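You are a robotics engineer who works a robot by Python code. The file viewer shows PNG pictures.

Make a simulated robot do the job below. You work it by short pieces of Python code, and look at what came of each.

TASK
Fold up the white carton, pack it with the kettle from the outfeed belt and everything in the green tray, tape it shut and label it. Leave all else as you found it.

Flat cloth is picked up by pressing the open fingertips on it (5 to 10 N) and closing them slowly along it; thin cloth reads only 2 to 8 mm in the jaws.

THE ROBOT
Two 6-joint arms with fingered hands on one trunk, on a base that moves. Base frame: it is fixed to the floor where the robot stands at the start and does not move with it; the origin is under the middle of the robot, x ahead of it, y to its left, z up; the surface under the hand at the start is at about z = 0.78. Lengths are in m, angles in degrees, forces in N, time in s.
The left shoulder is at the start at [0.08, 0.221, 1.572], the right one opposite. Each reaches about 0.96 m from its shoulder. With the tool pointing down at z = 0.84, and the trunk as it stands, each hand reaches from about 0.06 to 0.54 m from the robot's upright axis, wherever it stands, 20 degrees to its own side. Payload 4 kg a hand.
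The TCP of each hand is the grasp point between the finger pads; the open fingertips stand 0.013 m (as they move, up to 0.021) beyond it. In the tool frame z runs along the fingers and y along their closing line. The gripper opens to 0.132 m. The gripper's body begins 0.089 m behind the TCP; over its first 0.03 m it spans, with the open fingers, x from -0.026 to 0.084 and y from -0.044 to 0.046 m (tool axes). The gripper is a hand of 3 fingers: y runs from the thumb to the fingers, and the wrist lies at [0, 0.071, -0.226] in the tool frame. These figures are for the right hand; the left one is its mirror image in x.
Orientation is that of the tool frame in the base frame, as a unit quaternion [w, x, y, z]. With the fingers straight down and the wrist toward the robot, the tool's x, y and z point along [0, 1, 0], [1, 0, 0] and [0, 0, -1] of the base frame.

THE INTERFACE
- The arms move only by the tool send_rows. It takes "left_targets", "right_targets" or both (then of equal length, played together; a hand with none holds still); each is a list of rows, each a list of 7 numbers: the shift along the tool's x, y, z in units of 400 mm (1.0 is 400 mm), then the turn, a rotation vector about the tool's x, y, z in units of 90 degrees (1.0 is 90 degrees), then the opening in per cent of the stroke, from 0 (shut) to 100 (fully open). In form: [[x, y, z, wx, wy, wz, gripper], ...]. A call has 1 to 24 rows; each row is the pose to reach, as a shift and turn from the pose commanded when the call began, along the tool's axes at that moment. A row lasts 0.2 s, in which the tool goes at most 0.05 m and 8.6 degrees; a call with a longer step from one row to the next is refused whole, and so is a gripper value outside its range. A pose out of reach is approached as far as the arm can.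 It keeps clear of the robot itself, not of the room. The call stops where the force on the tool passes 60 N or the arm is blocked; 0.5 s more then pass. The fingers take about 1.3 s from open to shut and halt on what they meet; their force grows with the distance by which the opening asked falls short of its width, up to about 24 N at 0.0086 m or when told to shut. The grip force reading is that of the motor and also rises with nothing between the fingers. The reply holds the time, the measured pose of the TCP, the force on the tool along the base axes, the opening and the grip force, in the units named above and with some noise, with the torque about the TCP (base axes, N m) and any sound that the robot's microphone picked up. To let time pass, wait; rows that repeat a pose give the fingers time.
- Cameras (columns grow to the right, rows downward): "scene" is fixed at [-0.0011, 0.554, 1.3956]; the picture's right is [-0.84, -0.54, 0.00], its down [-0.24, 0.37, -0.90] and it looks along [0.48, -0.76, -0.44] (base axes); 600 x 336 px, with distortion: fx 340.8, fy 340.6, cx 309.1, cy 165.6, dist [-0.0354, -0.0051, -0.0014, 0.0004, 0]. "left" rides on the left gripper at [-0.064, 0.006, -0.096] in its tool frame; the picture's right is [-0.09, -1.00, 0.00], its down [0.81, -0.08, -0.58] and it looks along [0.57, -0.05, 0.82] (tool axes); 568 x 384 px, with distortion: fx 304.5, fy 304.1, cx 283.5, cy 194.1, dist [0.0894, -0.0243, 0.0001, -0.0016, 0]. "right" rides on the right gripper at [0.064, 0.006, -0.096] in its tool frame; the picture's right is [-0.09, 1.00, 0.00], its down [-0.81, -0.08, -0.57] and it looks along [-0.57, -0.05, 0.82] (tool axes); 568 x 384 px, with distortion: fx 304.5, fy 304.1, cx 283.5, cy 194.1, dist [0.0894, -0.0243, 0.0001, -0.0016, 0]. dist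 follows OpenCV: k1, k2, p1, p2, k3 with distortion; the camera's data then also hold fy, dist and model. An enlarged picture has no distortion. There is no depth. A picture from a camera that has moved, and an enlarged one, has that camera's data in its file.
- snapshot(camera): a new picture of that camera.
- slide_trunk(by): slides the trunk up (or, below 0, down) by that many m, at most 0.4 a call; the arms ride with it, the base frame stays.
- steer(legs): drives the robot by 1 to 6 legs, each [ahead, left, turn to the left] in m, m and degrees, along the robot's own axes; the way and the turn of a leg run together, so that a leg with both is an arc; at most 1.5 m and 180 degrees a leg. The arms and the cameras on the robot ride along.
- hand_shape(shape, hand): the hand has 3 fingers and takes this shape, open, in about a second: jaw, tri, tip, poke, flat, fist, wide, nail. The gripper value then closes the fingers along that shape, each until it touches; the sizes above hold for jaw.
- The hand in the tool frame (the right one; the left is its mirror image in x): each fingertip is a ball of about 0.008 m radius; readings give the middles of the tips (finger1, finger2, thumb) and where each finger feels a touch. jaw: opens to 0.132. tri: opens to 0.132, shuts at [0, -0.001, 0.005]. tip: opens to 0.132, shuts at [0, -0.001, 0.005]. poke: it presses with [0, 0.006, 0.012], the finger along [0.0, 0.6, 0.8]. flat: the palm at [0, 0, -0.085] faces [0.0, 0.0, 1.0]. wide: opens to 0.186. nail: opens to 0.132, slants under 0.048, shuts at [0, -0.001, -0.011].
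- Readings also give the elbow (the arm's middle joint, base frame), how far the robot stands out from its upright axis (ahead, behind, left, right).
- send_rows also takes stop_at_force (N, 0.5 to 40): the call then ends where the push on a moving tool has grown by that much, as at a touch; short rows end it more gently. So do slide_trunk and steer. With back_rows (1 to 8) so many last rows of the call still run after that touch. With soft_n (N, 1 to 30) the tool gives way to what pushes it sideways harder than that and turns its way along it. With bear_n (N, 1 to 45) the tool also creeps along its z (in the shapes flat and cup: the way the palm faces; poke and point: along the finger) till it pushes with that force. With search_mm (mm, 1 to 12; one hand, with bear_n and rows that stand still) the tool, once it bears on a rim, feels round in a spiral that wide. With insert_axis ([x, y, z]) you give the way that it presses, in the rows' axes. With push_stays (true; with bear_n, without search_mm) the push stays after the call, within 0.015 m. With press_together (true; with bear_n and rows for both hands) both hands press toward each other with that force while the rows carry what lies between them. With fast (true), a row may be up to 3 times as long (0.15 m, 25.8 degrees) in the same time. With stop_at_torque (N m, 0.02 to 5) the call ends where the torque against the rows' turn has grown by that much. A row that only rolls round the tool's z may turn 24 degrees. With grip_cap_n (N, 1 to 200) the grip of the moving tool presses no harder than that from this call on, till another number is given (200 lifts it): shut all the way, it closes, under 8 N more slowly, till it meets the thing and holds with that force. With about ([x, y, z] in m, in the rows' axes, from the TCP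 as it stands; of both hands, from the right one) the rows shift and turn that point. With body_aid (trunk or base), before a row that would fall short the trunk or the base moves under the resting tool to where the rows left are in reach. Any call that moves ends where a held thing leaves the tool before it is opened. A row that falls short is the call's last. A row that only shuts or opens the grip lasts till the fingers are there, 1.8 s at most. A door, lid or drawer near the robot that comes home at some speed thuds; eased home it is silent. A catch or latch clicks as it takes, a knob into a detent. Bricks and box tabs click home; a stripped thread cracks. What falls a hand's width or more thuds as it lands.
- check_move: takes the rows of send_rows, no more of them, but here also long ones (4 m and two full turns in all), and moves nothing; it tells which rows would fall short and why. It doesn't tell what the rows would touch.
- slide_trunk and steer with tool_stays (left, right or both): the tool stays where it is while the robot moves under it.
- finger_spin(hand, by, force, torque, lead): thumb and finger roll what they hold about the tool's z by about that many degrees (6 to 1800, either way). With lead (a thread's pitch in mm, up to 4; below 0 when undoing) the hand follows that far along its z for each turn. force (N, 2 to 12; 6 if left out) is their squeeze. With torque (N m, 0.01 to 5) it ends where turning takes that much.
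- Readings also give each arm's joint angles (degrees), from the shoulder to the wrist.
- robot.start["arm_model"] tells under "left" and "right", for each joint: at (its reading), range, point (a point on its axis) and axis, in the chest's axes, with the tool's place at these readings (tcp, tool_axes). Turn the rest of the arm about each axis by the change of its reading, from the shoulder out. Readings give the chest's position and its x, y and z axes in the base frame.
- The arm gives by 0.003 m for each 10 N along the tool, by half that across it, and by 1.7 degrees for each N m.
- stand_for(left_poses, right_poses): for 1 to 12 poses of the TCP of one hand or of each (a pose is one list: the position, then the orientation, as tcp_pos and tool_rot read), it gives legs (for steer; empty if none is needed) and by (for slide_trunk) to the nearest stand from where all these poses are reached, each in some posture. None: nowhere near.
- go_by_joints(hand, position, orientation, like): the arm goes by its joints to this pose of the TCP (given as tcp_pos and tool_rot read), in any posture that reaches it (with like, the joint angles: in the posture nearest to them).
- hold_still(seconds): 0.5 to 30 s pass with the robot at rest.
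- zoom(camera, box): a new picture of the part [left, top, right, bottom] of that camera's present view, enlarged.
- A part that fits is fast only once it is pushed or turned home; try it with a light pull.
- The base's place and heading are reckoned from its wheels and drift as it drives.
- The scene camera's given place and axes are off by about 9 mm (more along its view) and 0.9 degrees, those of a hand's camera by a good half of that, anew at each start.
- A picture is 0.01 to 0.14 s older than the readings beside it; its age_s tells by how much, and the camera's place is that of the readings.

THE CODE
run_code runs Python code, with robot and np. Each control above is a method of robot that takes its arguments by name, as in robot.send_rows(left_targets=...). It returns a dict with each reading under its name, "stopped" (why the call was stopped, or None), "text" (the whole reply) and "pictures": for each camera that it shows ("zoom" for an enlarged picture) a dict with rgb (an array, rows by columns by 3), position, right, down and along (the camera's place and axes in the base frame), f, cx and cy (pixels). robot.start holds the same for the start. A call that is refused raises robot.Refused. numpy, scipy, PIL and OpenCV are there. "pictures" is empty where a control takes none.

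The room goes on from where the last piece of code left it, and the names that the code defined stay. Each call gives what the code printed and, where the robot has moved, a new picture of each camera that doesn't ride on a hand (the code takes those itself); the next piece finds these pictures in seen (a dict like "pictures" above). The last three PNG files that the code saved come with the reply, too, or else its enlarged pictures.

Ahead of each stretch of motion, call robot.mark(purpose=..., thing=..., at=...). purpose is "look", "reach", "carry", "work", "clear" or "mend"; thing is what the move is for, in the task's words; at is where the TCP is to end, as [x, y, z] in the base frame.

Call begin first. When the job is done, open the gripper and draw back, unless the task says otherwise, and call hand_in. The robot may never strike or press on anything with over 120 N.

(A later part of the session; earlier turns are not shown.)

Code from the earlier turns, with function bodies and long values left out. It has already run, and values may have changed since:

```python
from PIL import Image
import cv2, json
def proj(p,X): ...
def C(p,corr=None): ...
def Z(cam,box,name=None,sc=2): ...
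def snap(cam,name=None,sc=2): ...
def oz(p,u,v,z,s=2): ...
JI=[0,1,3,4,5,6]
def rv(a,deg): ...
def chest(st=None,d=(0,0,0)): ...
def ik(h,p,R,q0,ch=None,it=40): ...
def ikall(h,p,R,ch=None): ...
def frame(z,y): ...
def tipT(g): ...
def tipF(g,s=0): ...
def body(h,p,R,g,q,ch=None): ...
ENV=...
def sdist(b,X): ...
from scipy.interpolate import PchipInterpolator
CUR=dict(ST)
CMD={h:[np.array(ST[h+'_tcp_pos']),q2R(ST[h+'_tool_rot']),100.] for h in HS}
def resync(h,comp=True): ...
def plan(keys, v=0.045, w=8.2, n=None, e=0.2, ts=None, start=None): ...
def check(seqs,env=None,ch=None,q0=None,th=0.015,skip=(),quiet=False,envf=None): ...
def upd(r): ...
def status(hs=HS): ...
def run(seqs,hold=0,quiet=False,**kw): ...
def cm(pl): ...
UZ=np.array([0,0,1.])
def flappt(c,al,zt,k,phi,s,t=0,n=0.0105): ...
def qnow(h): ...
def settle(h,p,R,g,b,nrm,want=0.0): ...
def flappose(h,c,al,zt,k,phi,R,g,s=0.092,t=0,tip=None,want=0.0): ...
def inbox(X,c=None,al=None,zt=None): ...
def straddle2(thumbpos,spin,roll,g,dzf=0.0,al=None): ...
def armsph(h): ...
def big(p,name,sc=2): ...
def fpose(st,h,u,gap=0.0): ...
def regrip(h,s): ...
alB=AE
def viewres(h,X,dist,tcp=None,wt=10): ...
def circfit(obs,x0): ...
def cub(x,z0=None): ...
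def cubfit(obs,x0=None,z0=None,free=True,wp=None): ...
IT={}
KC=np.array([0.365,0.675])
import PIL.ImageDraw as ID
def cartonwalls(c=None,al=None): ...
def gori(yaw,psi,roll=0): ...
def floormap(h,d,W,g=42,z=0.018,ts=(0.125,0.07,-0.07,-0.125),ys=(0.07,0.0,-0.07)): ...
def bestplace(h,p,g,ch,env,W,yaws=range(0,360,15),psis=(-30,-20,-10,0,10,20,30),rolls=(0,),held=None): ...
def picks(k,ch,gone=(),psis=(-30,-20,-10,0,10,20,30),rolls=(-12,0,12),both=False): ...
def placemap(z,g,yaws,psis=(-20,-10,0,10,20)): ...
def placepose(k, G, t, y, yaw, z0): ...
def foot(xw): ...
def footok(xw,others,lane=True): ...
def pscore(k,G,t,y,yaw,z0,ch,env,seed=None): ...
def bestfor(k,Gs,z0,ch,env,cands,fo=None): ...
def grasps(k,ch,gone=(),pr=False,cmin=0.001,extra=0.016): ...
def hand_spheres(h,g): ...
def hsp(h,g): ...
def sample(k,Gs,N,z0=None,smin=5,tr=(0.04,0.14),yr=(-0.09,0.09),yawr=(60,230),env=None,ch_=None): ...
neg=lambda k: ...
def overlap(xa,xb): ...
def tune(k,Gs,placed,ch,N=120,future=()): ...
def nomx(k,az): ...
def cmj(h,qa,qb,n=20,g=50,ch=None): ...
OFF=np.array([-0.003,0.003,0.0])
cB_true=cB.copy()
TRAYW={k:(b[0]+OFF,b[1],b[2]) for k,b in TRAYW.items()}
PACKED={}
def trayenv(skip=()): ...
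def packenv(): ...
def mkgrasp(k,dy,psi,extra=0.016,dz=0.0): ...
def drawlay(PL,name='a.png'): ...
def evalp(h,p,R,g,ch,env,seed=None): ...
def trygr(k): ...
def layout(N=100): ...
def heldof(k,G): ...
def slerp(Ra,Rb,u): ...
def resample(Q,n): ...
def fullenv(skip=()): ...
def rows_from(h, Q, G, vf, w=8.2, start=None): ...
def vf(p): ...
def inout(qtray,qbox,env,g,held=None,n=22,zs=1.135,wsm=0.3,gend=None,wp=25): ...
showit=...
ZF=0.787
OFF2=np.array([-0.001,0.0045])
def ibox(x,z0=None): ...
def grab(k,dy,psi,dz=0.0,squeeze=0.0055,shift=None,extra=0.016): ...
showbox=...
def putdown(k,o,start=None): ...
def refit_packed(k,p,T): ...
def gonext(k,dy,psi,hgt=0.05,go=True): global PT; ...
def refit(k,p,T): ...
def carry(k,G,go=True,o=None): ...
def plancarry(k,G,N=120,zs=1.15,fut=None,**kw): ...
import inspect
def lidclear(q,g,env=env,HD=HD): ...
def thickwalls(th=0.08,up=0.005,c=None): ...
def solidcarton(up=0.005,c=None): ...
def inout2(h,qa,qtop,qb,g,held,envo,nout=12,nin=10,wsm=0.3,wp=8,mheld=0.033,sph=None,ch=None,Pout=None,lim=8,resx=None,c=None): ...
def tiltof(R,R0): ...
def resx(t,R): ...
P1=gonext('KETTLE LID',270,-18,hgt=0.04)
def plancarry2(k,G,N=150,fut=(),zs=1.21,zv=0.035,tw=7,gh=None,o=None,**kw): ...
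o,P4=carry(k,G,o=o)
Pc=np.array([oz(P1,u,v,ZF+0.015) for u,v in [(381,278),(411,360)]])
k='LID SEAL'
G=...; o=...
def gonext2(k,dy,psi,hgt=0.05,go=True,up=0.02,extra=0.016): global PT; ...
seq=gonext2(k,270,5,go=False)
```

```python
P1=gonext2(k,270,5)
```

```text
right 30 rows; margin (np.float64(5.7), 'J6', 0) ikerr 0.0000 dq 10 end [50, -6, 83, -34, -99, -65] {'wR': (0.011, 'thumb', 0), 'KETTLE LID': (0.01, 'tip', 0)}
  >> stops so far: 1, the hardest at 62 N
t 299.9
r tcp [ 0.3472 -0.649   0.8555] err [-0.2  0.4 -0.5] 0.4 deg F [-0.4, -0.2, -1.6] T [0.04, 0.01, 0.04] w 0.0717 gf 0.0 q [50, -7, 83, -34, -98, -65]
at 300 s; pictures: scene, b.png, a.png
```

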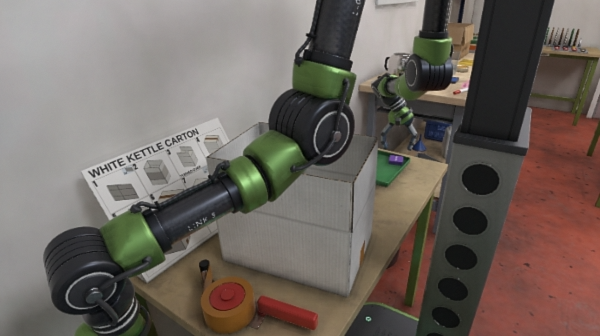

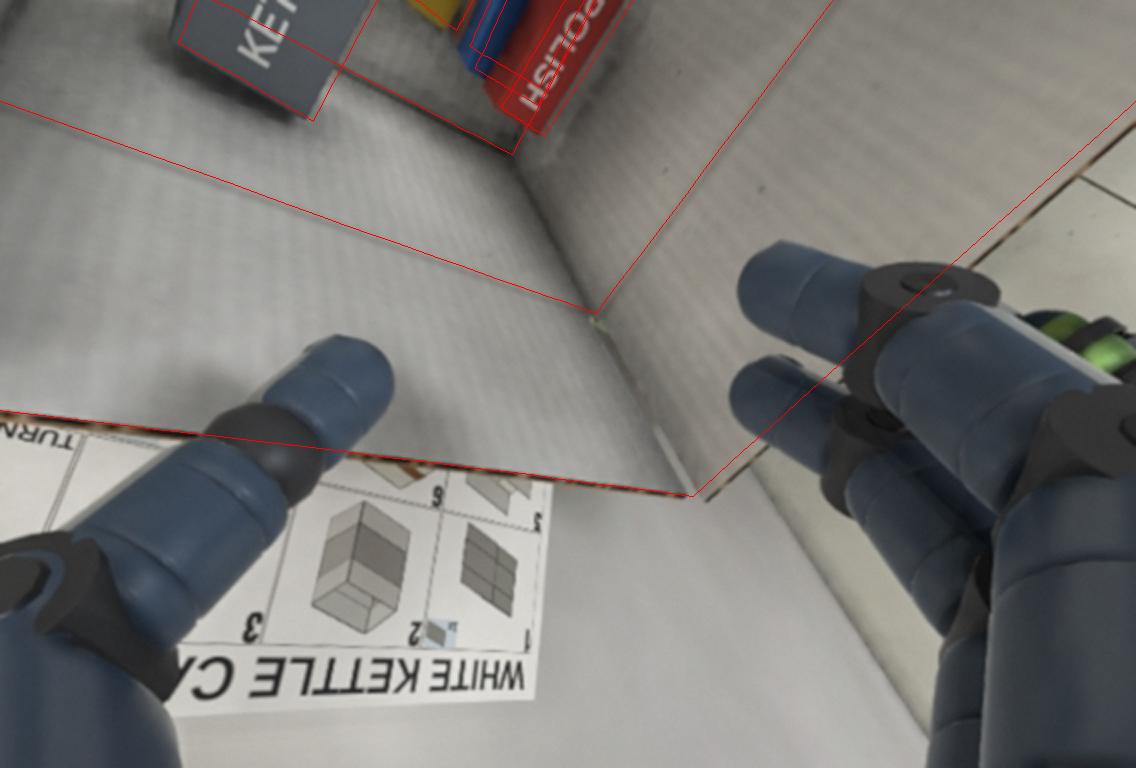

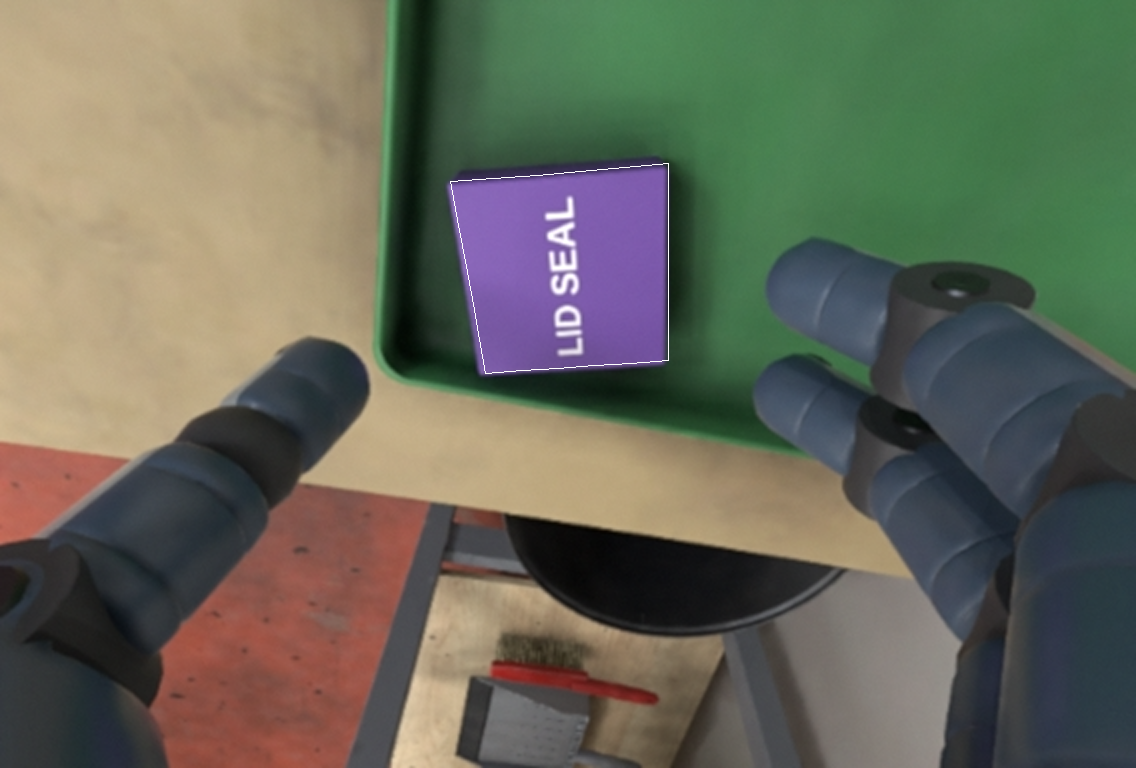

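```python
refit(k,P1,[(448,183),(669,165),(666,364),(479,376)])
G=mkgrasp(k,270,5,extra=0.012)
for z in (0.798,0.802,0.806):
    R_=np.array([oz(P1,u,v,z) for u,v in [(400,100),(397,200),(392,300)]]); print(z,((R_-G['p'])@G['R'])[:,:2].round(4).tolist())
print(G['p'],G['g'],tipT(G['g']),G['c'],G['w'])
Pb=np.array([oz(P1,u,v,ZF) for u,v in [(428,100),(425,200),(420,300)]]); print(((Pb-G['p'])@G['R'])[:,:2])
```

```text
LID SEAL shift [-0.0006 -0.0008] -0.6
0.798 [[0.0433, -0.0344], [0.0218, -0.0401], [-0.004, -0.0473]]
0.802 [[0.0439, -0.0333], [0.023, -0.0389], [-0.0022, -0.0459]]
0.806 [[0.0446, -0.0322], [0.0242, -0.0377], [-0.0003, -0.0445]]
[ 0.3468 -0.6502  0.806 ] 48.1060606060606 [ 0.     -0.0408  0.004 ] 0.0007295397568833697 0.0515
[[ 0.0411 -0.0305]
 [ 0.018  -0.0361]
 [-0.0097 -0.0432]]
at 300 s; pictures: none, as the robot has not moved
```

```python
G=grab(k,270,5,dz=-0.002,squeeze=0.0065,shift=G['R'][:,1]*0.004,extra=0.012)
P2=snap('right','a.png')
o=plancarry(k,G,200,fut=[])
```

```text
>> right_touch: [[0.0108, 0.0279, 0.0053], [-0.0113, 0.0276, 0.0052], [-0.0006, -0.0243, 0.0033]]
  >> stops so far: 1, the hardest at 62 N
t 301.6
r tcp [ 0.348  -0.6507  0.8034] err [ 1.2 -0.5 -0.6] 0.4 deg F [-0.7, -0.6, 0.6] T [-0.01, -0.01, 0.0] w 0.0483 gf 12.9 q [50, -3, 70, -33, -91, -59]
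place 8.3 0.092 0.017 180 [-64, 21, 44, -45, -52, -103]
right 39 rows; margin (np.float64(7.8), 'J6', 23) ikerr 0.0001 dq 7 end [-64, 20, 45, -45, -52, -103] {'table': (0.015, 'tip', 0), 't1': (0.021, 'tip', 0), 't3': (0.01, 'tip', 0), 'wF': (0.014, 'thumb', 38), 'wL': (0.016, 'wrist', 35), 'KETTLE LID': (0.01, 'fing', 38), 'wR': (0.012, 'fore', 38), 'POLISH': (0.022, 'fing', 37), 'FILTER': (0.008, 'tip', 38), 'DESCALER': (0.01, 'fing', 38), 'CARE CLOTH': (0.02, 'tip', 38)}
held {'wF': (0.035, 21), 'wN': (0.19, 29), 'wL': (0.052, 31), 'wR': (0.033, 21), 'WHISTLE': (0.225, 10), 'CARE CLOTH': (0.025, 34), 'FILTER': (0.018, 34), 'DESCALER': (0.003, 34), 'POLISH': (0.014, 33), 'KETTLE LID': (0.004, 34)}
at 302 s; pictures: scene, a.png
```

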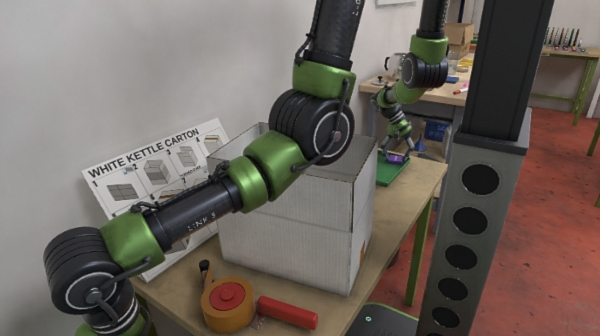

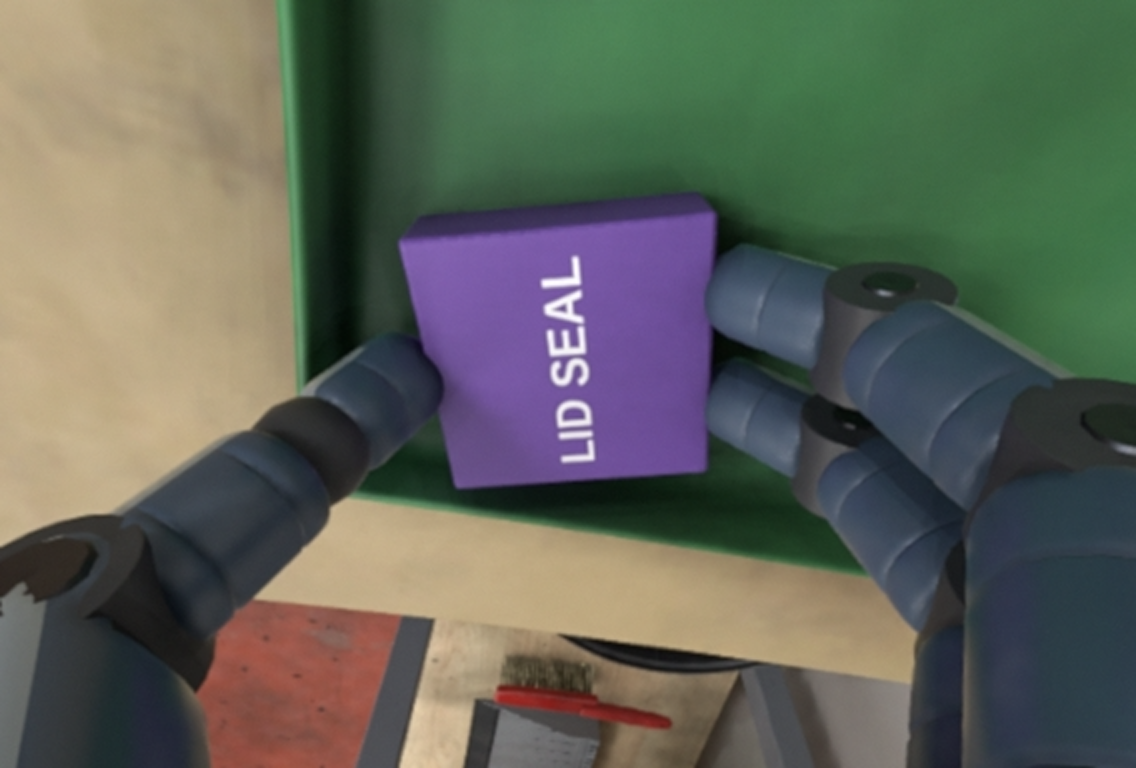

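```python
refit(k,P2,[(399,242),(718,210),(707,470),(455,488)]); o=plancarry(k,G,250,fut=[])
envp=packenv()
for i,s in enumerate(o['seq'][-13:]):
    X=s[0]+o['HD'][0]@s[1].T
    print(inbox(s[0],zt=0)[0].round(3),round(np.degrees(np.arctan2(s[1][1,1],s[1][0,1]))-alB),{j:round(float((sdist(b,X)-o['HD'][1]).min()),3) for j,b in envp.items() if j in('KETTLE LID','DESCALER','POLISH')})
```

```text
LID SEAL shift [ 0.002  -0.0007] 0.1
place 8.5 0.09 0.016 177 [-64, 21, 43, -46, -53, -100]
right 39 rows; margin (np.float64(7.8), 'J6', 24) ikerr 0.0001 dq 6 end [-64, 21, 44, -45, -54, -100] {'table': (0.015, 'tip', 0), 't1': (0.021, 'tip', 0), 't3': (0.01, 'tip', 0), 'wF': (0.013, 'thumb', 36), 'wL': (0.011, 'wrist', 34), 'KETTLE LID': (0.01, 'fing', 38), 'wR': (0.014, 'fore', 38), 'POLISH': (0.022, 'fing', 38), 'FILTER': (0.007, 'tip', 38), 'DESCALER': (0.01, 'fing', 38), 'CARE CLOTH': (0.02, 'tip', 38)}
held {'wF': (0.039, 21), 'wN': (0.195, 27), 'wL': (0.052, 31), 'wR': (0.034, 21), 'WHISTLE': (0.225, 10), 'CARE CLOTH': (0.025, 34), 'FILTER': (0.018, 34), 'DESCALER': (0.003, 34), 'POLISH': (0.015, 33), 'KETTLE LID': (0.003, 34)}
[ 0.1   -0.044  1.13 ] -187 {'DESCALER': 0.278, 'POLISH': 0.255, 'KETTLE LID': 0.204}
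[ 0.083 -0.009  1.107] -186 {'DESCALER': 0.248, 'POLISH': 0.224, 'KETTLE LID': 0.183}
[0.071 0.014 1.079] -186 {'DESCALER': 0.217, 'POLISH': 0.192, 'KETTLE LID': 0.156}
[0.067 0.022 1.045] -187 {'DESCALER': 0.183, 'POLISH': 0.158, 'KETTLE LID': 0.123}
[0.068 0.025 1.012] -188 {'DESCALER': 0.15, 'POLISH': 0.125, 'KETTLE LID': 0.091}
[0.068 0.026 0.979] -188 {'DESCALER': 0.118, 'POLISH': 0.093, 'KETTLE LID': 0.06}
[0.074 0.028 0.948] -187 {'DESCALER': 0.088, 'POLISH': 0.063, 'KETTLE LID': 0.033}
[0.08  0.029 0.919] -187 {'DESCALER': 0.061, 'POLISH': 0.036, 'KETTLE LID': 0.017}
[0.085 0.025 0.893] -186 {'DESCALER': 0.036, 'POLISH': 0.016, 'KETTLE LID': 0.013}
[0.089 0.019 0.87 ] -185 {'DESCALER': 0.016, 'POLISH': 0.015, 'KETTLE LID': 0.007}
[0.092 0.015 0.85 ] -183 {'DESCALER': 0.003, 'POLISH': 0.018, 'KETTLE LID': 0.003}
[0.092 0.015 0.839] -183 {'DESCALER': 0.003, 'POLISH': 0.018, 'KETTLE LID': 0.003}
[0.092 0.015 0.832] -183 {'DESCALER': 0.003, 'POLISH': 0.02, 'KETTLE LID': 0.003}
at 302 s; pictures: none, as the robot has not moved
```

```python
o,P4=carry(k,G,o=o)
```

```text
rows 39 24
  >> right_touch: [[0.0119, 0.0264, 0.005], [-0.011, 0.0268, 0.0053], [-0.0007, -0.0246, 0.0037]]
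  >> stops so far: 1, the hardest at 62 N
t 310.6
r tcp [ 0.493  -0.0017  0.8311] err [ 1.2  1.2 -0.6] 0.2 deg F [-1.2, -1.2, 2.9] T [-0.02, 0.05, -0.02] w 0.0476 gf 7.4 q [-64, 21, 44, -46, -54, -100]
force at the place [-1.2 -1.2  2.9]
at 313 s; pictures: scene, a.png
```

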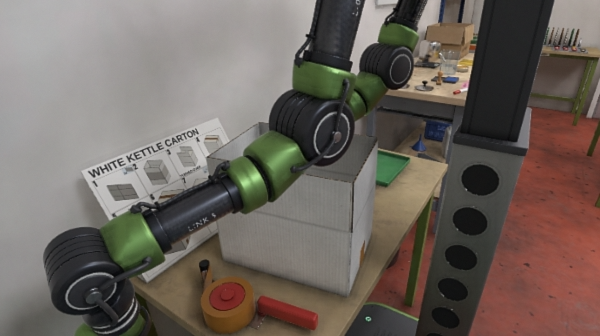

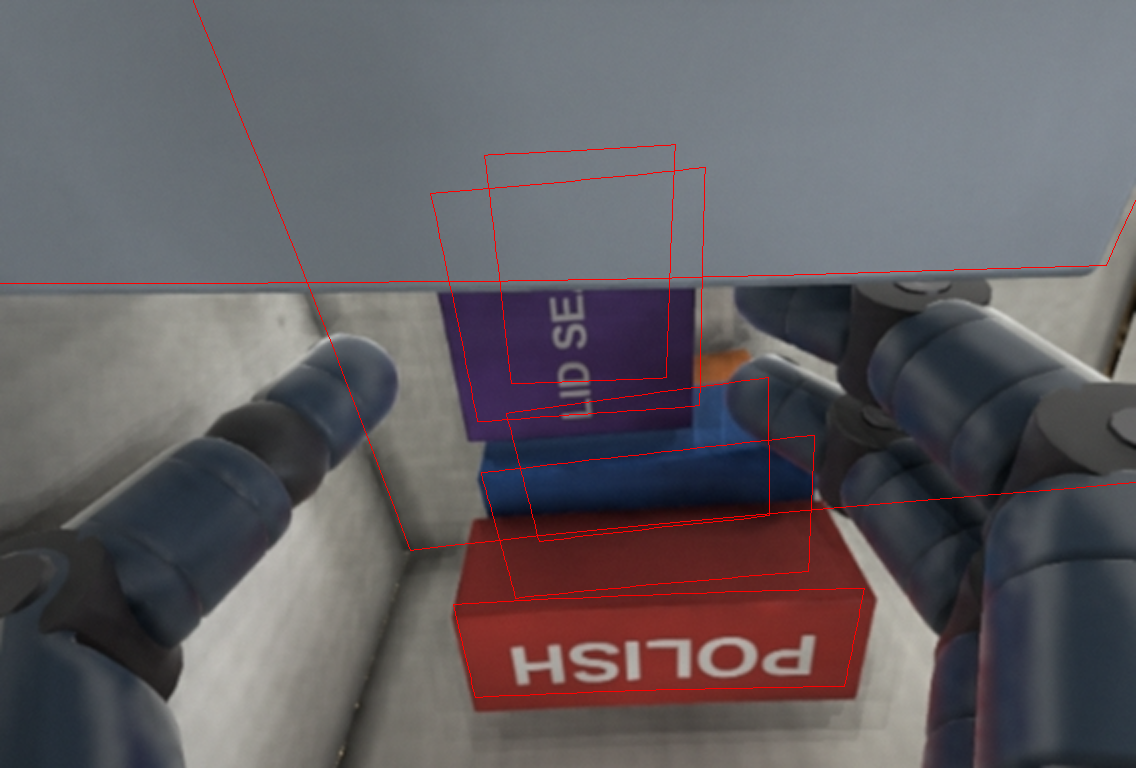

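```python
refit_packed(k,P4,[(468,441),(695,428)])
k='WHISTLE'
for dy,psi in ((180,-10),(180,0),(180,8),(90,0),(90,-10),(270,0)):
    try:
        G=mkgrasp(k,dy,psi); o=tune(k,[G],dict(PACKED),chest(CUR),120,[])
        print(dy,psi,'G m',round(G['m'],1),'c',round(G['c'],3),G['q'][JI].round(),'place',round(o['s'],1),round(o['t'],3),round(o['y'],3),round(o['yaw']),o['q'][JI].round())
    except Exception as e: print(dy,psi,'no',e)
```

```text
LID SEAL shift [0.0014 0.0058 0.    ] now [0.0928 0.0217]
180 -10 G m 33.3 c 0.027 [ 10.  17.  45. -48. -52. -75.] place 1.7 0.099 0.02 157 [-62.  13.  58. -43. -59. -82.]
180 0 G m 16.9 c 0.027 [  9.  27.  29. -48. -56. -76.] place 10.2 0.088 0.013 167 [-63.  16.  55. -42. -61. -96.]
180 8 no cannot unpack non-iterable NoneType object
90 0 no cannot unpack non-iterable NoneType object
90 -10 no cannot unpack non-iterable NoneType object
270 0 G m 22.9 c 0.002 [ 20.  16.  48.  33. -31. 131.] place 10.0 0.087 0.016 171 [-64.  15.  56. -42. -58. -99.]
at 313 s; pictures: none, as the robot has not moved
```

```python
seq=gonext2(k,180,0,go=False,up=0.022)
for i,s in enumerate(seq): print(i,inbox(s[0],zt=0)[0].round(3),round(s[2]),end='; ')
```

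```text
right 24 rows; margin (np.float64(7.8), 'J6', 10) ikerr 0.0000 dq 9 end [9, 19, 53, -43, -67, -88] {'wF': (0.01, 'thumb', 0), 'KETTLE LID': (0.01, 'fing', 0), 'wL': (0.014, 'wrist', 1), 'label': (0.019, 'tip', 21)}
arms 0.035 ('elbow/wrist', 4)
0 [0.092 0.015 0.872] 47; 1 [0.086 0.017 0.902] 47; 2 [0.078 0.018 0.935] 47; 3 [0.069 0.018 0.973] 47; 4 [0.067 0.015 1.012] 47; 5 [0.067 0.016 1.05 ] 47; 6 [0.074 0.009 1.088] 47; 7 [ 0.088 -0.018  1.118] 47; 8 [ 0.114 -0.051  1.138] 47; 9 [ 0.132 -0.094  1.139] 47; 10 [ 0.142 -0.138  1.131] 47; 11 [ 0.14  -0.179  1.109] 47; 12 [ 0.138 -0.219  1.085] 47; 13 [ 0.136 -0.257  1.065] 47; 14 [ 0.136 -0.292  1.048] 48; 15 [ 0.141 -0.328  1.03 ] 48; 16 [ 0.149 -0.365  1.011] 49; 17 [ 0.158 -0.402  0.99 ] 49; 18 [ 0.166 -0.437  0.967] 50; 19 [ 0.173 -0.469  0.944] 51; 20 [ 0.18  -0.497  0.924] 51; 21 [ 0.182 -0.519  0.899] 51; 22 [ 0.186 -0.537  0.879] 51; 23 [ 0.189 -0.554  0.862] 51;
at 313 s; pictures: none, as the robot has not moved
```

```python
P1=gonext2(k,180,0,up=0.022)
```

```text
right 24 rows; margin (np.float64(7.8), 'J6', 10) ikerr 0.0000 dq 9 end [9, 19, 53, -43, -67, -88] {'wF': (0.01, 'thumb', 0), 'KETTLE LID': (0.01, 'fing', 0), 'wL': (0.014, 'wrist', 1), 'label': (0.019, 'tip', 21)}
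arms 0.035 ('elbow/wrist', 4)
  >> stops so far: 1, the hardest at 62 N
t 318.0
r tcp [ 0.6857 -0.548   0.8582] err [-0.1 -0.9 -3.6] 0.2 deg F [-0.6, 0.8, 0.3] T [-0.01, 0.01, -0.02] w 0.0662 gf 0.0 q [9, 18, 54, -42, -67, -89]
at 318 s; pictures: scene, a.png
```

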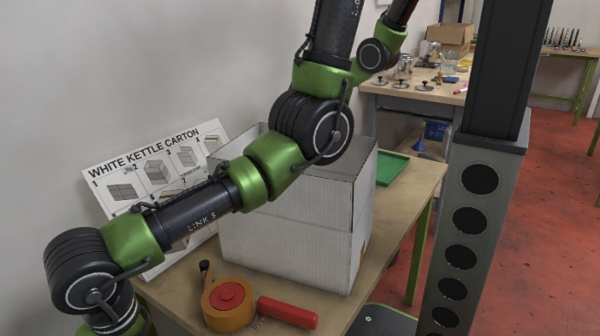

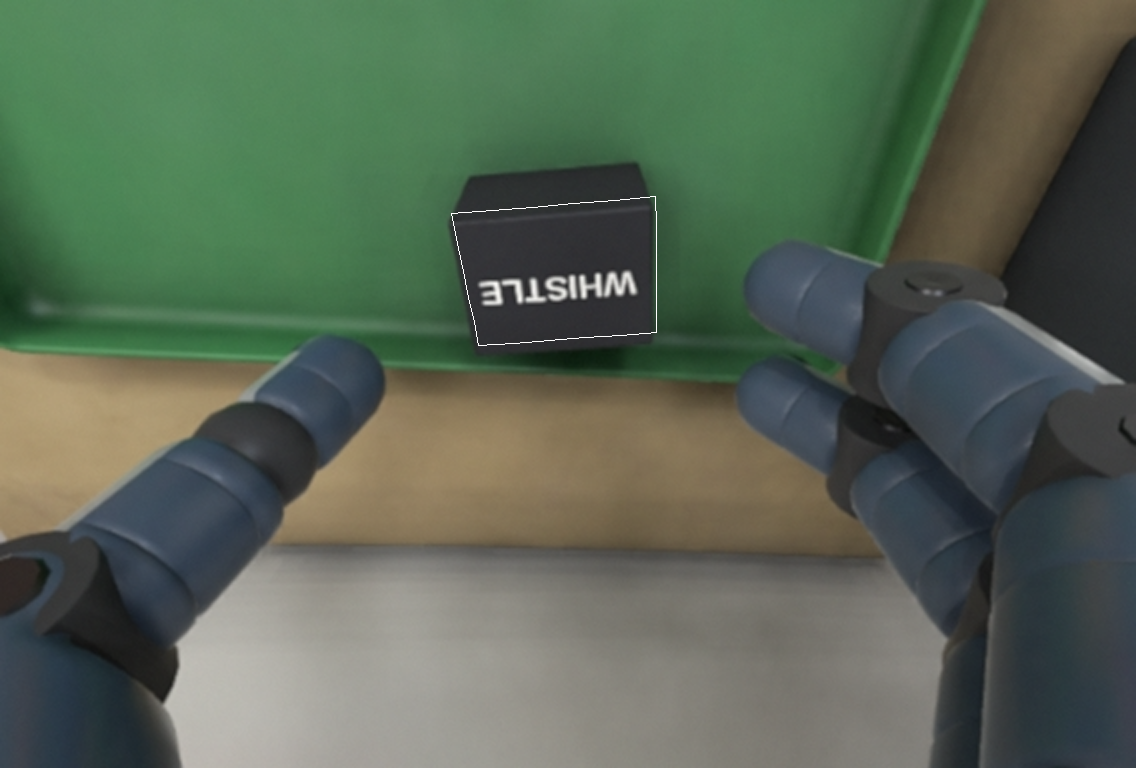

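```python
refit(k,P1,[(449,223),(654,206),(652,342),(474,355)])
G=grab(k,180,0,squeeze=0.0065)
P2=snap('right','a.png')
```

```text
WHISTLE shift [ 0.0024 -0.0008] -0.4
  >> left_mean force: [-0.1, -0.22, 0.01]
  >> right_mean force: [-0.16, 0.14, 0.03]
  >> right_touch: [[0.0106, 0.0231, 0.0041], [-0.012, 0.023, 0.0049], [0.0007, -0.0225, 0.0039]]
  >> stops so far: 1, the hardest at 62 N
t 321.2
r tcp [ 0.6888 -0.5482  0.8102] err [ 0.5 -0.2 -1.6] 0.2 deg F [-0.1, 0.1, -0.2] T [0.02, -0.03, 0.0] w 0.0416 gf 9.0 q [9, 27, 30, -48, -57, -76]
at 321 s; pictures: scene, a.png
```

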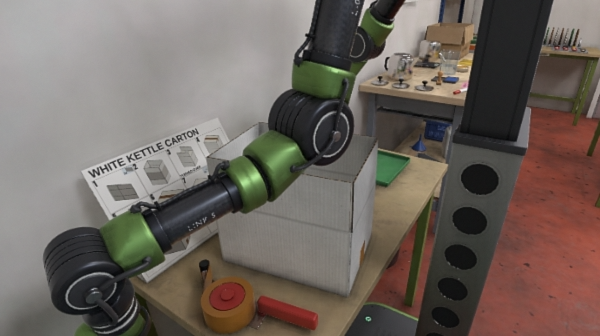

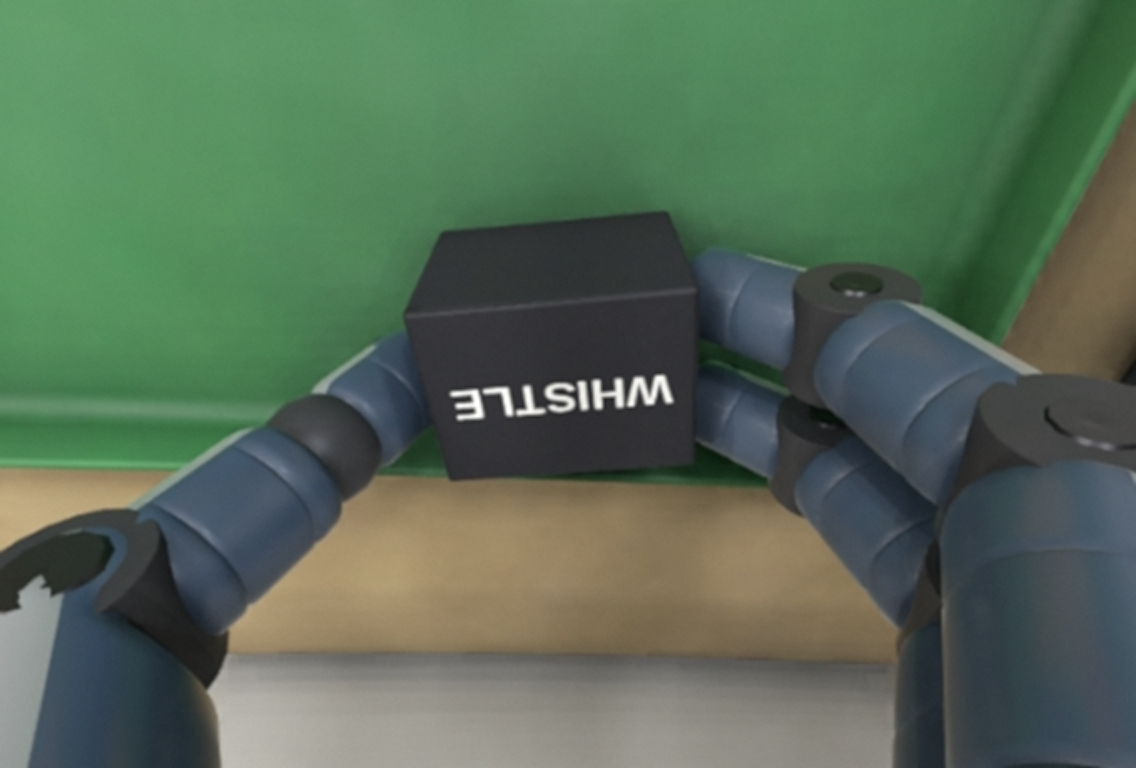

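```python
refit(k,P2,[(405,316),(697,290),(693,463),(449,480)]); o=plancarry(k,G,250,fut=[])
envp=packenv()
for i,s in enumerate(o['seq'][-9:]):
    X=s[0]+o['HD'][0]@s[1].T
    print(inbox(s[0],zt=0)[0].round(3),round(np.degrees(np.arctan2(s[1][1,1],s[1][0,1]))-alB),{j:round(float((sdist(b,X)-o['HD'][1]).min()),3) for j,b in envp.items() if j in('KETTLE LID','DESCALER','POLISH')})
```

```text
WHISTLE shift [0.0003 0.0022] 0.6
place 10.2 0.09 0.014 168 [-63, 16, 55, -42, -60, -96]
right 30 rows; margin (np.float64(7.8), 'J6', 17) ikerr 0.0002 dq 12 end [-63, 16, 55, -42, -61, -96] {'table': (0.023, 'tip', 0), 't2': (0.024, 'tip', 0), 'wF': (0.016, 'thumb', 29), 'wL': (0.02, 'wrist', 26), 'KETTLE LID': (0.011, 'fing', 29), 'wR': (0.013, 'fore', 29), 'DESCALER': (0.015, 'tip', 29), 'POLISH': (0.023, 'fing', 29), 'LID SEAL': (0.014, 'tip', 29)}
arms 0.034 ('elbow/wrist', 22)
held {'wF': (0.042, 15), 'wN': (0.202, 20), 'wL': (0.068, 23), 'wR': (0.042, 14), 'CARE CLOTH': (0.042, 25), 'FILTER': (0.033, 25), 'DESCALER': (0.018, 25), 'POLISH': (0.027, 25), 'KETTLE LID': (0.01, 25), 'LID SEAL': (0.018, 25)}
[0.071 0.01  1.043] -188 {'DESCALER': 0.177, 'POLISH': 0.155, 'KETTLE LID': 0.113}
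[0.071 0.012 1.01 ] -189 {'DESCALER': 0.145, 'POLISH': 0.124, 'KETTLE LID': 0.083}
[0.073 0.016 0.978] -189 {'DESCALER': 0.114, 'POLISH': 0.093, 'KETTLE LID': 0.056}
[0.078 0.02  0.948] 170 {'DESCALER': 0.084, 'POLISH': 0.064, 'KETTLE LID': 0.028}
[0.084 0.021 0.92 ] 169 {'DESCALER': 0.057, 'POLISH': 0.039, 'KETTLE LID': 0.015}
[0.088 0.016 0.895] 168 {'DESCALER': 0.035, 'POLISH': 0.028, 'KETTLE LID': 0.011}
[0.092 0.013 0.873] 167 {'DESCALER': 0.018, 'POLISH': 0.027, 'KETTLE LID': 0.01}
[0.092 0.013 0.862] 167 {'DESCALER': 0.013, 'POLISH': 0.027, 'KETTLE LID': 0.01}
[0.092 0.013 0.855] 167 {'DESCALER': 0.012, 'POLISH': 0.027, 'KETTLE LID': 0.01}
at 321 s; pictures: none, as the robot has not moved
```

```python
o,P4=carry(k,G,o=o)
ps=Z('scene',[330,130,450,200],'b.png')
```

```text
rows 30 19
  >> right_touch: [[0.0122, 0.0229, 0.0047], [-0.0121, 0.0224, 0.0059], [-0.0001, -0.0215, 0.0034]]
  >> stops so far: 1, the hardest at 62 N
t 328.8
r tcp [ 0.4921 -0.0065  0.8538] err [ 0.3 -1.2 -0.7] 0.4 deg F [-0.4, -0.1, 2.2] T [0.0, 0.07, 0.0] w 0.0408 gf 7.6 q [-63, 16, 56, -43, -61, -96]
force at the place [-0.4 -0.1  2.2]
at 331 s; pictures: scene, a.png, b.png
```

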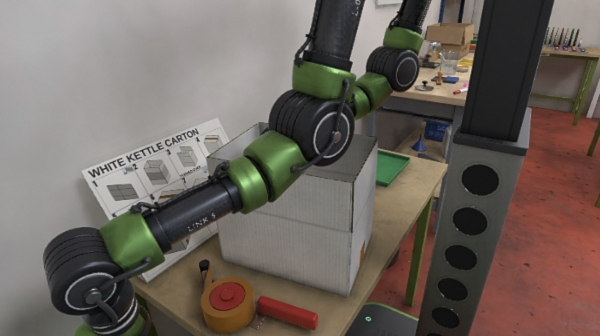

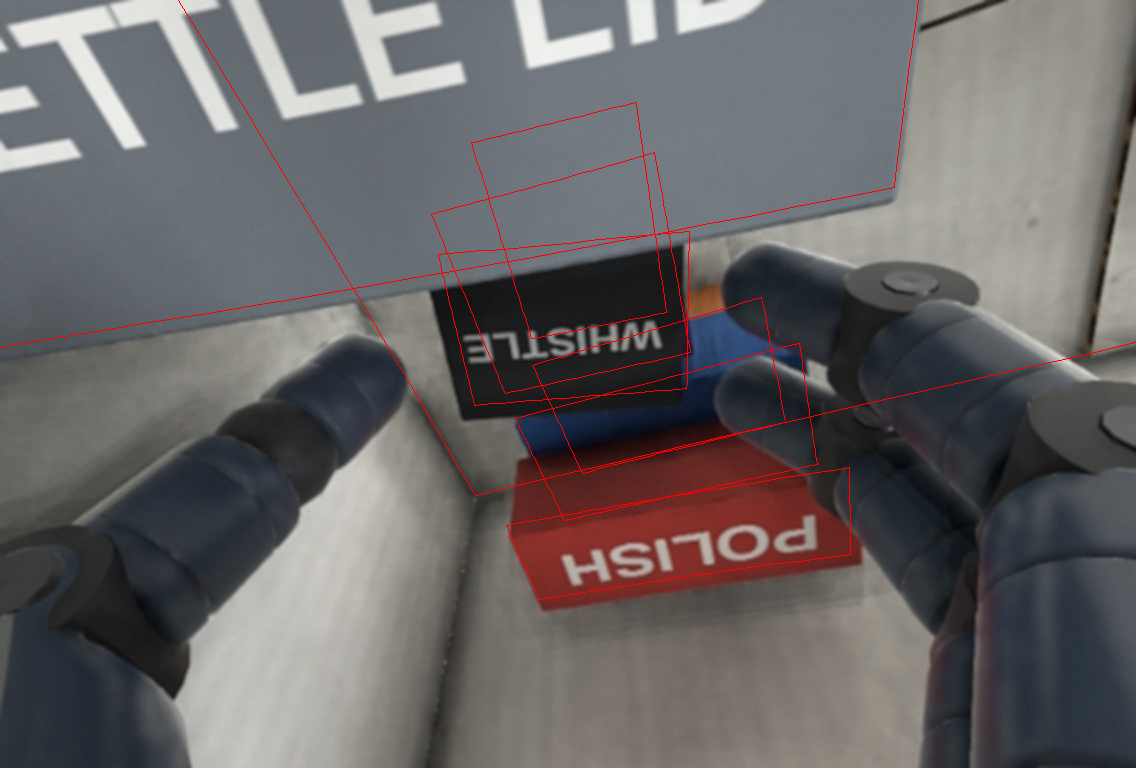

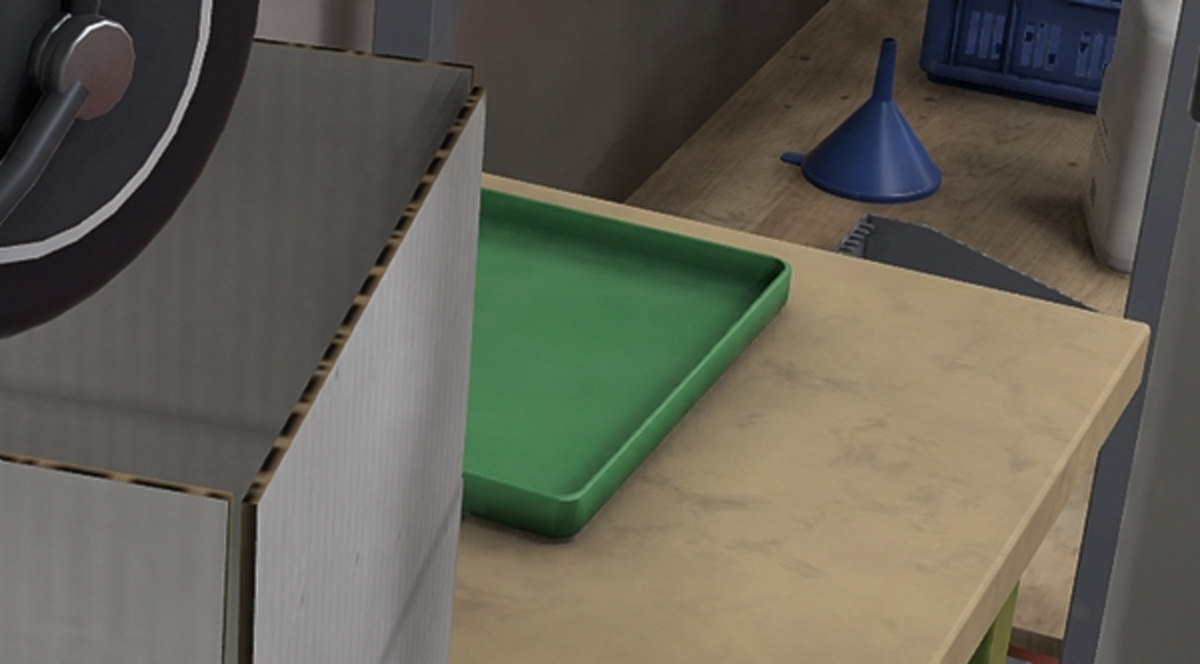

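```python
refit_packed(k,P4,[(463,420),(682,405)])
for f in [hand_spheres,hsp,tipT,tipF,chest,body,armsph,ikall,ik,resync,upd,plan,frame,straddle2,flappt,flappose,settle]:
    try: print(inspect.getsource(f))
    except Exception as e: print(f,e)
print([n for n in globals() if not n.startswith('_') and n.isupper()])
```

```text
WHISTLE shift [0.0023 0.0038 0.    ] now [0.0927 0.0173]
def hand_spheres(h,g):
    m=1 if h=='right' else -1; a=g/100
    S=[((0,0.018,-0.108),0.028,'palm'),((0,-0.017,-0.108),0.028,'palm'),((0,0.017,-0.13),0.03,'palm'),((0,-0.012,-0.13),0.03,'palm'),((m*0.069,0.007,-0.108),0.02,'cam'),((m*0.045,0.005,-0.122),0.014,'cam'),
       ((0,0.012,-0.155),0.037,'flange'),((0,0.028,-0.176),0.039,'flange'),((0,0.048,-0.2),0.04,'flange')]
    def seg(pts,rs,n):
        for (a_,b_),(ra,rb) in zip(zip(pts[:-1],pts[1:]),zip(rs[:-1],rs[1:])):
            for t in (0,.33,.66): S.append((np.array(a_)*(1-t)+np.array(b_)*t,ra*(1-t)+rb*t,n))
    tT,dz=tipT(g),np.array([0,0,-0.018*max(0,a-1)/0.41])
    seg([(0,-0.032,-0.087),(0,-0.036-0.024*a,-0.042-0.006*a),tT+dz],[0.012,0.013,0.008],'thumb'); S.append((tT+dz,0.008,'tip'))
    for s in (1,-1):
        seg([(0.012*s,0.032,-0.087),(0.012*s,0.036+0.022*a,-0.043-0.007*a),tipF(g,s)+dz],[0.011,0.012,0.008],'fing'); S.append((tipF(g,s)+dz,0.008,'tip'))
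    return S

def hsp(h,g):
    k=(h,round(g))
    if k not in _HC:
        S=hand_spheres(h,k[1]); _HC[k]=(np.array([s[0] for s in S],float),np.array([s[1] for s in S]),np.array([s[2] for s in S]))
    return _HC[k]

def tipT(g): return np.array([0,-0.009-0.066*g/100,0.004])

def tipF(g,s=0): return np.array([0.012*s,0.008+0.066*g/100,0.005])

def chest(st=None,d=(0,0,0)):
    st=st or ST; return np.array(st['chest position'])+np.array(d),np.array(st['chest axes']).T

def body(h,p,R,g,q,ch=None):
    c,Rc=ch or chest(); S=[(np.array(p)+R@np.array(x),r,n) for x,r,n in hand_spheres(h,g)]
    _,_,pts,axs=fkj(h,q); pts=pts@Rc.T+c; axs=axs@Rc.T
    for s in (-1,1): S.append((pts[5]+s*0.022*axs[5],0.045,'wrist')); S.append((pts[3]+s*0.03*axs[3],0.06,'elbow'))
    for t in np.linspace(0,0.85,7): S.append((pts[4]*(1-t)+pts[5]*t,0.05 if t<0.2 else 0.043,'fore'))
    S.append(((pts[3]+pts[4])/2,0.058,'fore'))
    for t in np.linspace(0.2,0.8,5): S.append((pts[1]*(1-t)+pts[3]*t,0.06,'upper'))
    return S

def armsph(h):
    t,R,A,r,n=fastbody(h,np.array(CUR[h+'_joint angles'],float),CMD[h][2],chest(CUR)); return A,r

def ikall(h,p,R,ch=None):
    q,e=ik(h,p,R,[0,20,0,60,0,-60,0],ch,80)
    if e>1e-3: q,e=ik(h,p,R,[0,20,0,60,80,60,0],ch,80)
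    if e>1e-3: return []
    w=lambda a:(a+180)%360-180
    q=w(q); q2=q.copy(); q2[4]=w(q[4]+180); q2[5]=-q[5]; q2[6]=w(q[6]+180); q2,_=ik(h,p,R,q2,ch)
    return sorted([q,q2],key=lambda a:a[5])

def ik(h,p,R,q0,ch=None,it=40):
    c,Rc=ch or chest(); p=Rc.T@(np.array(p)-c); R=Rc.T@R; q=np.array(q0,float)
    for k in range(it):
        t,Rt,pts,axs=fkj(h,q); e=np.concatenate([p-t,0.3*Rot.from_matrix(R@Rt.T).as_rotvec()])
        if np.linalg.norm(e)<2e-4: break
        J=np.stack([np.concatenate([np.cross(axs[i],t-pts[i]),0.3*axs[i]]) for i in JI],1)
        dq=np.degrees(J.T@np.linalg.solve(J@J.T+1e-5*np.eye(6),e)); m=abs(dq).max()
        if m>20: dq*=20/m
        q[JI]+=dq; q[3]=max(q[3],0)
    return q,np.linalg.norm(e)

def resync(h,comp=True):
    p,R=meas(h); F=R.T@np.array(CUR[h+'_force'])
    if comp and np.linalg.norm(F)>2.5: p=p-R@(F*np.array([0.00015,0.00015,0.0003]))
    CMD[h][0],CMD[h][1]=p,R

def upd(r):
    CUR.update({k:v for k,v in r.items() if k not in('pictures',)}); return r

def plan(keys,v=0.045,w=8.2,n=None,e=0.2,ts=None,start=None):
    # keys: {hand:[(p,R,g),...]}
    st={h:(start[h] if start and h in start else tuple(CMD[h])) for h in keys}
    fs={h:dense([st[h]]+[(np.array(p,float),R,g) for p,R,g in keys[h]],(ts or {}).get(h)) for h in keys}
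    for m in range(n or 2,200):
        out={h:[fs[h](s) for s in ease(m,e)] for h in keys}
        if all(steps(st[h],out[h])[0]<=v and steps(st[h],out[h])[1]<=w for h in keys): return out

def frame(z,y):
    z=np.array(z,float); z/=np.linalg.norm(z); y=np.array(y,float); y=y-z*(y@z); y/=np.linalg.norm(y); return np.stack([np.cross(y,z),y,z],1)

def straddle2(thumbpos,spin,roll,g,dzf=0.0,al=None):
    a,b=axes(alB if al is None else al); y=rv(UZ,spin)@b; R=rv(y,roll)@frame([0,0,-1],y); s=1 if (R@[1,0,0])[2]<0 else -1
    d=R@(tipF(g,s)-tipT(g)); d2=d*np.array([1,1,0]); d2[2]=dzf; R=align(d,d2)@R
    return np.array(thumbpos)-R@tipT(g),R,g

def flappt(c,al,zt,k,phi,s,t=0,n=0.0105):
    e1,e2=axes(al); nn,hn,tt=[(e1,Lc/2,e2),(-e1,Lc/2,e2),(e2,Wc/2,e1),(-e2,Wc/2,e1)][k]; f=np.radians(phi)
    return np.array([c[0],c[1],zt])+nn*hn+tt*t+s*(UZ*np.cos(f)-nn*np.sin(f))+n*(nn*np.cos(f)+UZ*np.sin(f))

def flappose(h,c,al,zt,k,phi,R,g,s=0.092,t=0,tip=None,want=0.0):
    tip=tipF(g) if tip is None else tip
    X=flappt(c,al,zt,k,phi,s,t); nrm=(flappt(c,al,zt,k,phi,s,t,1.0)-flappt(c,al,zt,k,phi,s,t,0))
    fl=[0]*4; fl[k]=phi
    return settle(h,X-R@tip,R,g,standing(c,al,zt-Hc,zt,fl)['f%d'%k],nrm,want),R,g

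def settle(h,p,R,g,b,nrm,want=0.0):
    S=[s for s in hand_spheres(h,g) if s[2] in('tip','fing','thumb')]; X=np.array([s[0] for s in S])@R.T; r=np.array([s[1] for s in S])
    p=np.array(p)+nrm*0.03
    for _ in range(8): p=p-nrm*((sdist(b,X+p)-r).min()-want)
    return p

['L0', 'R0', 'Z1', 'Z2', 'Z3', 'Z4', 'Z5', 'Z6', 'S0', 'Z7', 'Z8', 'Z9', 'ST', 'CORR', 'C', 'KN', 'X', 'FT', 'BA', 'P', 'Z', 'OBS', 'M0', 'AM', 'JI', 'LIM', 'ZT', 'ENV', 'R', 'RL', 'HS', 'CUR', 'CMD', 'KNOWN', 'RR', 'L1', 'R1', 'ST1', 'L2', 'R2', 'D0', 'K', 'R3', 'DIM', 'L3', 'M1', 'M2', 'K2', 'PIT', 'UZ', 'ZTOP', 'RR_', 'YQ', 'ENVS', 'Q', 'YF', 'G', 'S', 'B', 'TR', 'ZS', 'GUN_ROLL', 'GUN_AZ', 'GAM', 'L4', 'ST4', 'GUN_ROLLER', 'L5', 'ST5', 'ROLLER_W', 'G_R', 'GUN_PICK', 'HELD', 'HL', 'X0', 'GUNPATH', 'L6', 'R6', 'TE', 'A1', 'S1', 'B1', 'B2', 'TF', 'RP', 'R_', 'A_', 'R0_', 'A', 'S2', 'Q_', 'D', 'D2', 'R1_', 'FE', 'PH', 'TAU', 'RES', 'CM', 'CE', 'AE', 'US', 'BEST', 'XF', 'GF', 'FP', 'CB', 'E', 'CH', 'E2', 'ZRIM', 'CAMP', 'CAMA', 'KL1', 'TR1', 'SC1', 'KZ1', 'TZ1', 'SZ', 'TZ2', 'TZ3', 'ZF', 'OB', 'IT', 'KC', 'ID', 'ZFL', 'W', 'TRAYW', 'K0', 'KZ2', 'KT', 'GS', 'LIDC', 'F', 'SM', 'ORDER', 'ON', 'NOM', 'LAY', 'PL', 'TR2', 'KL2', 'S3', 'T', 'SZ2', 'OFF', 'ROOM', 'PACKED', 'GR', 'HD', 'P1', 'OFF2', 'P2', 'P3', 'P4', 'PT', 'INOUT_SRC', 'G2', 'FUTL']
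at 331 s; pictures: none, as the robot has not moved
```

```python
print(OFF,OFF2,cB_true,ENV.keys())
def kettle_pts():
    S=[]
    for z,r_ in ((0.006,0.069),(0.04,0.069),(0.075,0.069),(0.105,0.069),(0.135,0.049)):
        for a in np.radians(np.arange(0,360,15)): S.append((r_*np.cos(a),r_*np.sin(a),z,0.006))
    for u in np.linspace(0,1,6): S.append((0.075+0.048*u,0,0.085+0.053*u,0.013-0.007*u))
    H=np.array([(-0.07,0.118),(-0.10,0.118),(-0.121,0.102),(-0.125,0.075),(-0.112,0.045),(-0.078,0.025)]); f=PchipInterpolator(np.arange(6),H)
    for u in np.linspace(0,5,14): x,z=f(u); S.append((x,0,z,0.009))
    S=np.array(S); return S[:,:3],S[:,3]
KP,KR=kettle_pts(); ZB=0.583
def showk(p,name,c,az,z0=None,R=None,sc=2):
    im=Image.fromarray(cv2.resize(p['rgb'],None,fx=sc,fy=sc,interpolation=cv2.INTER_CUBIC)); d=ID.Draw(im); q=C(p); R=rv(UZ,az) if R is None else R; o_=np.r_[c[:2],ZB if z0 is None else z0]
    L=[np.array([[r_*np.cos(a),r_*np.sin(a),z] for a in np.linspace(0,2*np.pi,50)]) for z,r_ in ((0.0,0.075),(0.105,0.075),(0.1405,0.052))]+[KP[120:126],KP[126:]]
    for X in L: d.line([tuple(x) for x in proj(q,o_+X@R.T)*sc+(sc-1)/2],fill='red')
    im.save(name)
KCn=np.array(KC)+np.array([-0.001,0.0045])
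pk=Z('left',[160,80,400,260]); showk(pk,'a.png',KCn,87); big(pk,'b.png')
print(status())
```

```text
[-0.003  0.003  0.   ] [-0.001   0.0045] [ 0.405 -0.04 ] dict_keys(['table', 'sheet', 'printer', 'tray', 'lid', 'items', 'roll', 'roller', 'handle', 'wall', 'column', 'label'])
l tcp [0.4239 0.5005 0.8957] err [-0.8  0.7 -1.8] 0.2 deg F [-0.2, 0.1, -0.1] T [-0.01, 0.0, -0.01] w 0.1314 gf 0.1 q [70, 11, 71, 7, -87, -6]
r tcp [ 0.4931 -0.0062  0.872 ] err [ 1.3 -0.9 -0.5] 0.5 deg F [-1.4, 0.1, 0.0] T [0.01, 0.0, -0.02] w 0.0579 gf 0.0 q [-64, 14, 61, -42, -64, -98]
None
at 331 s; pictures: a.png, b.png
```

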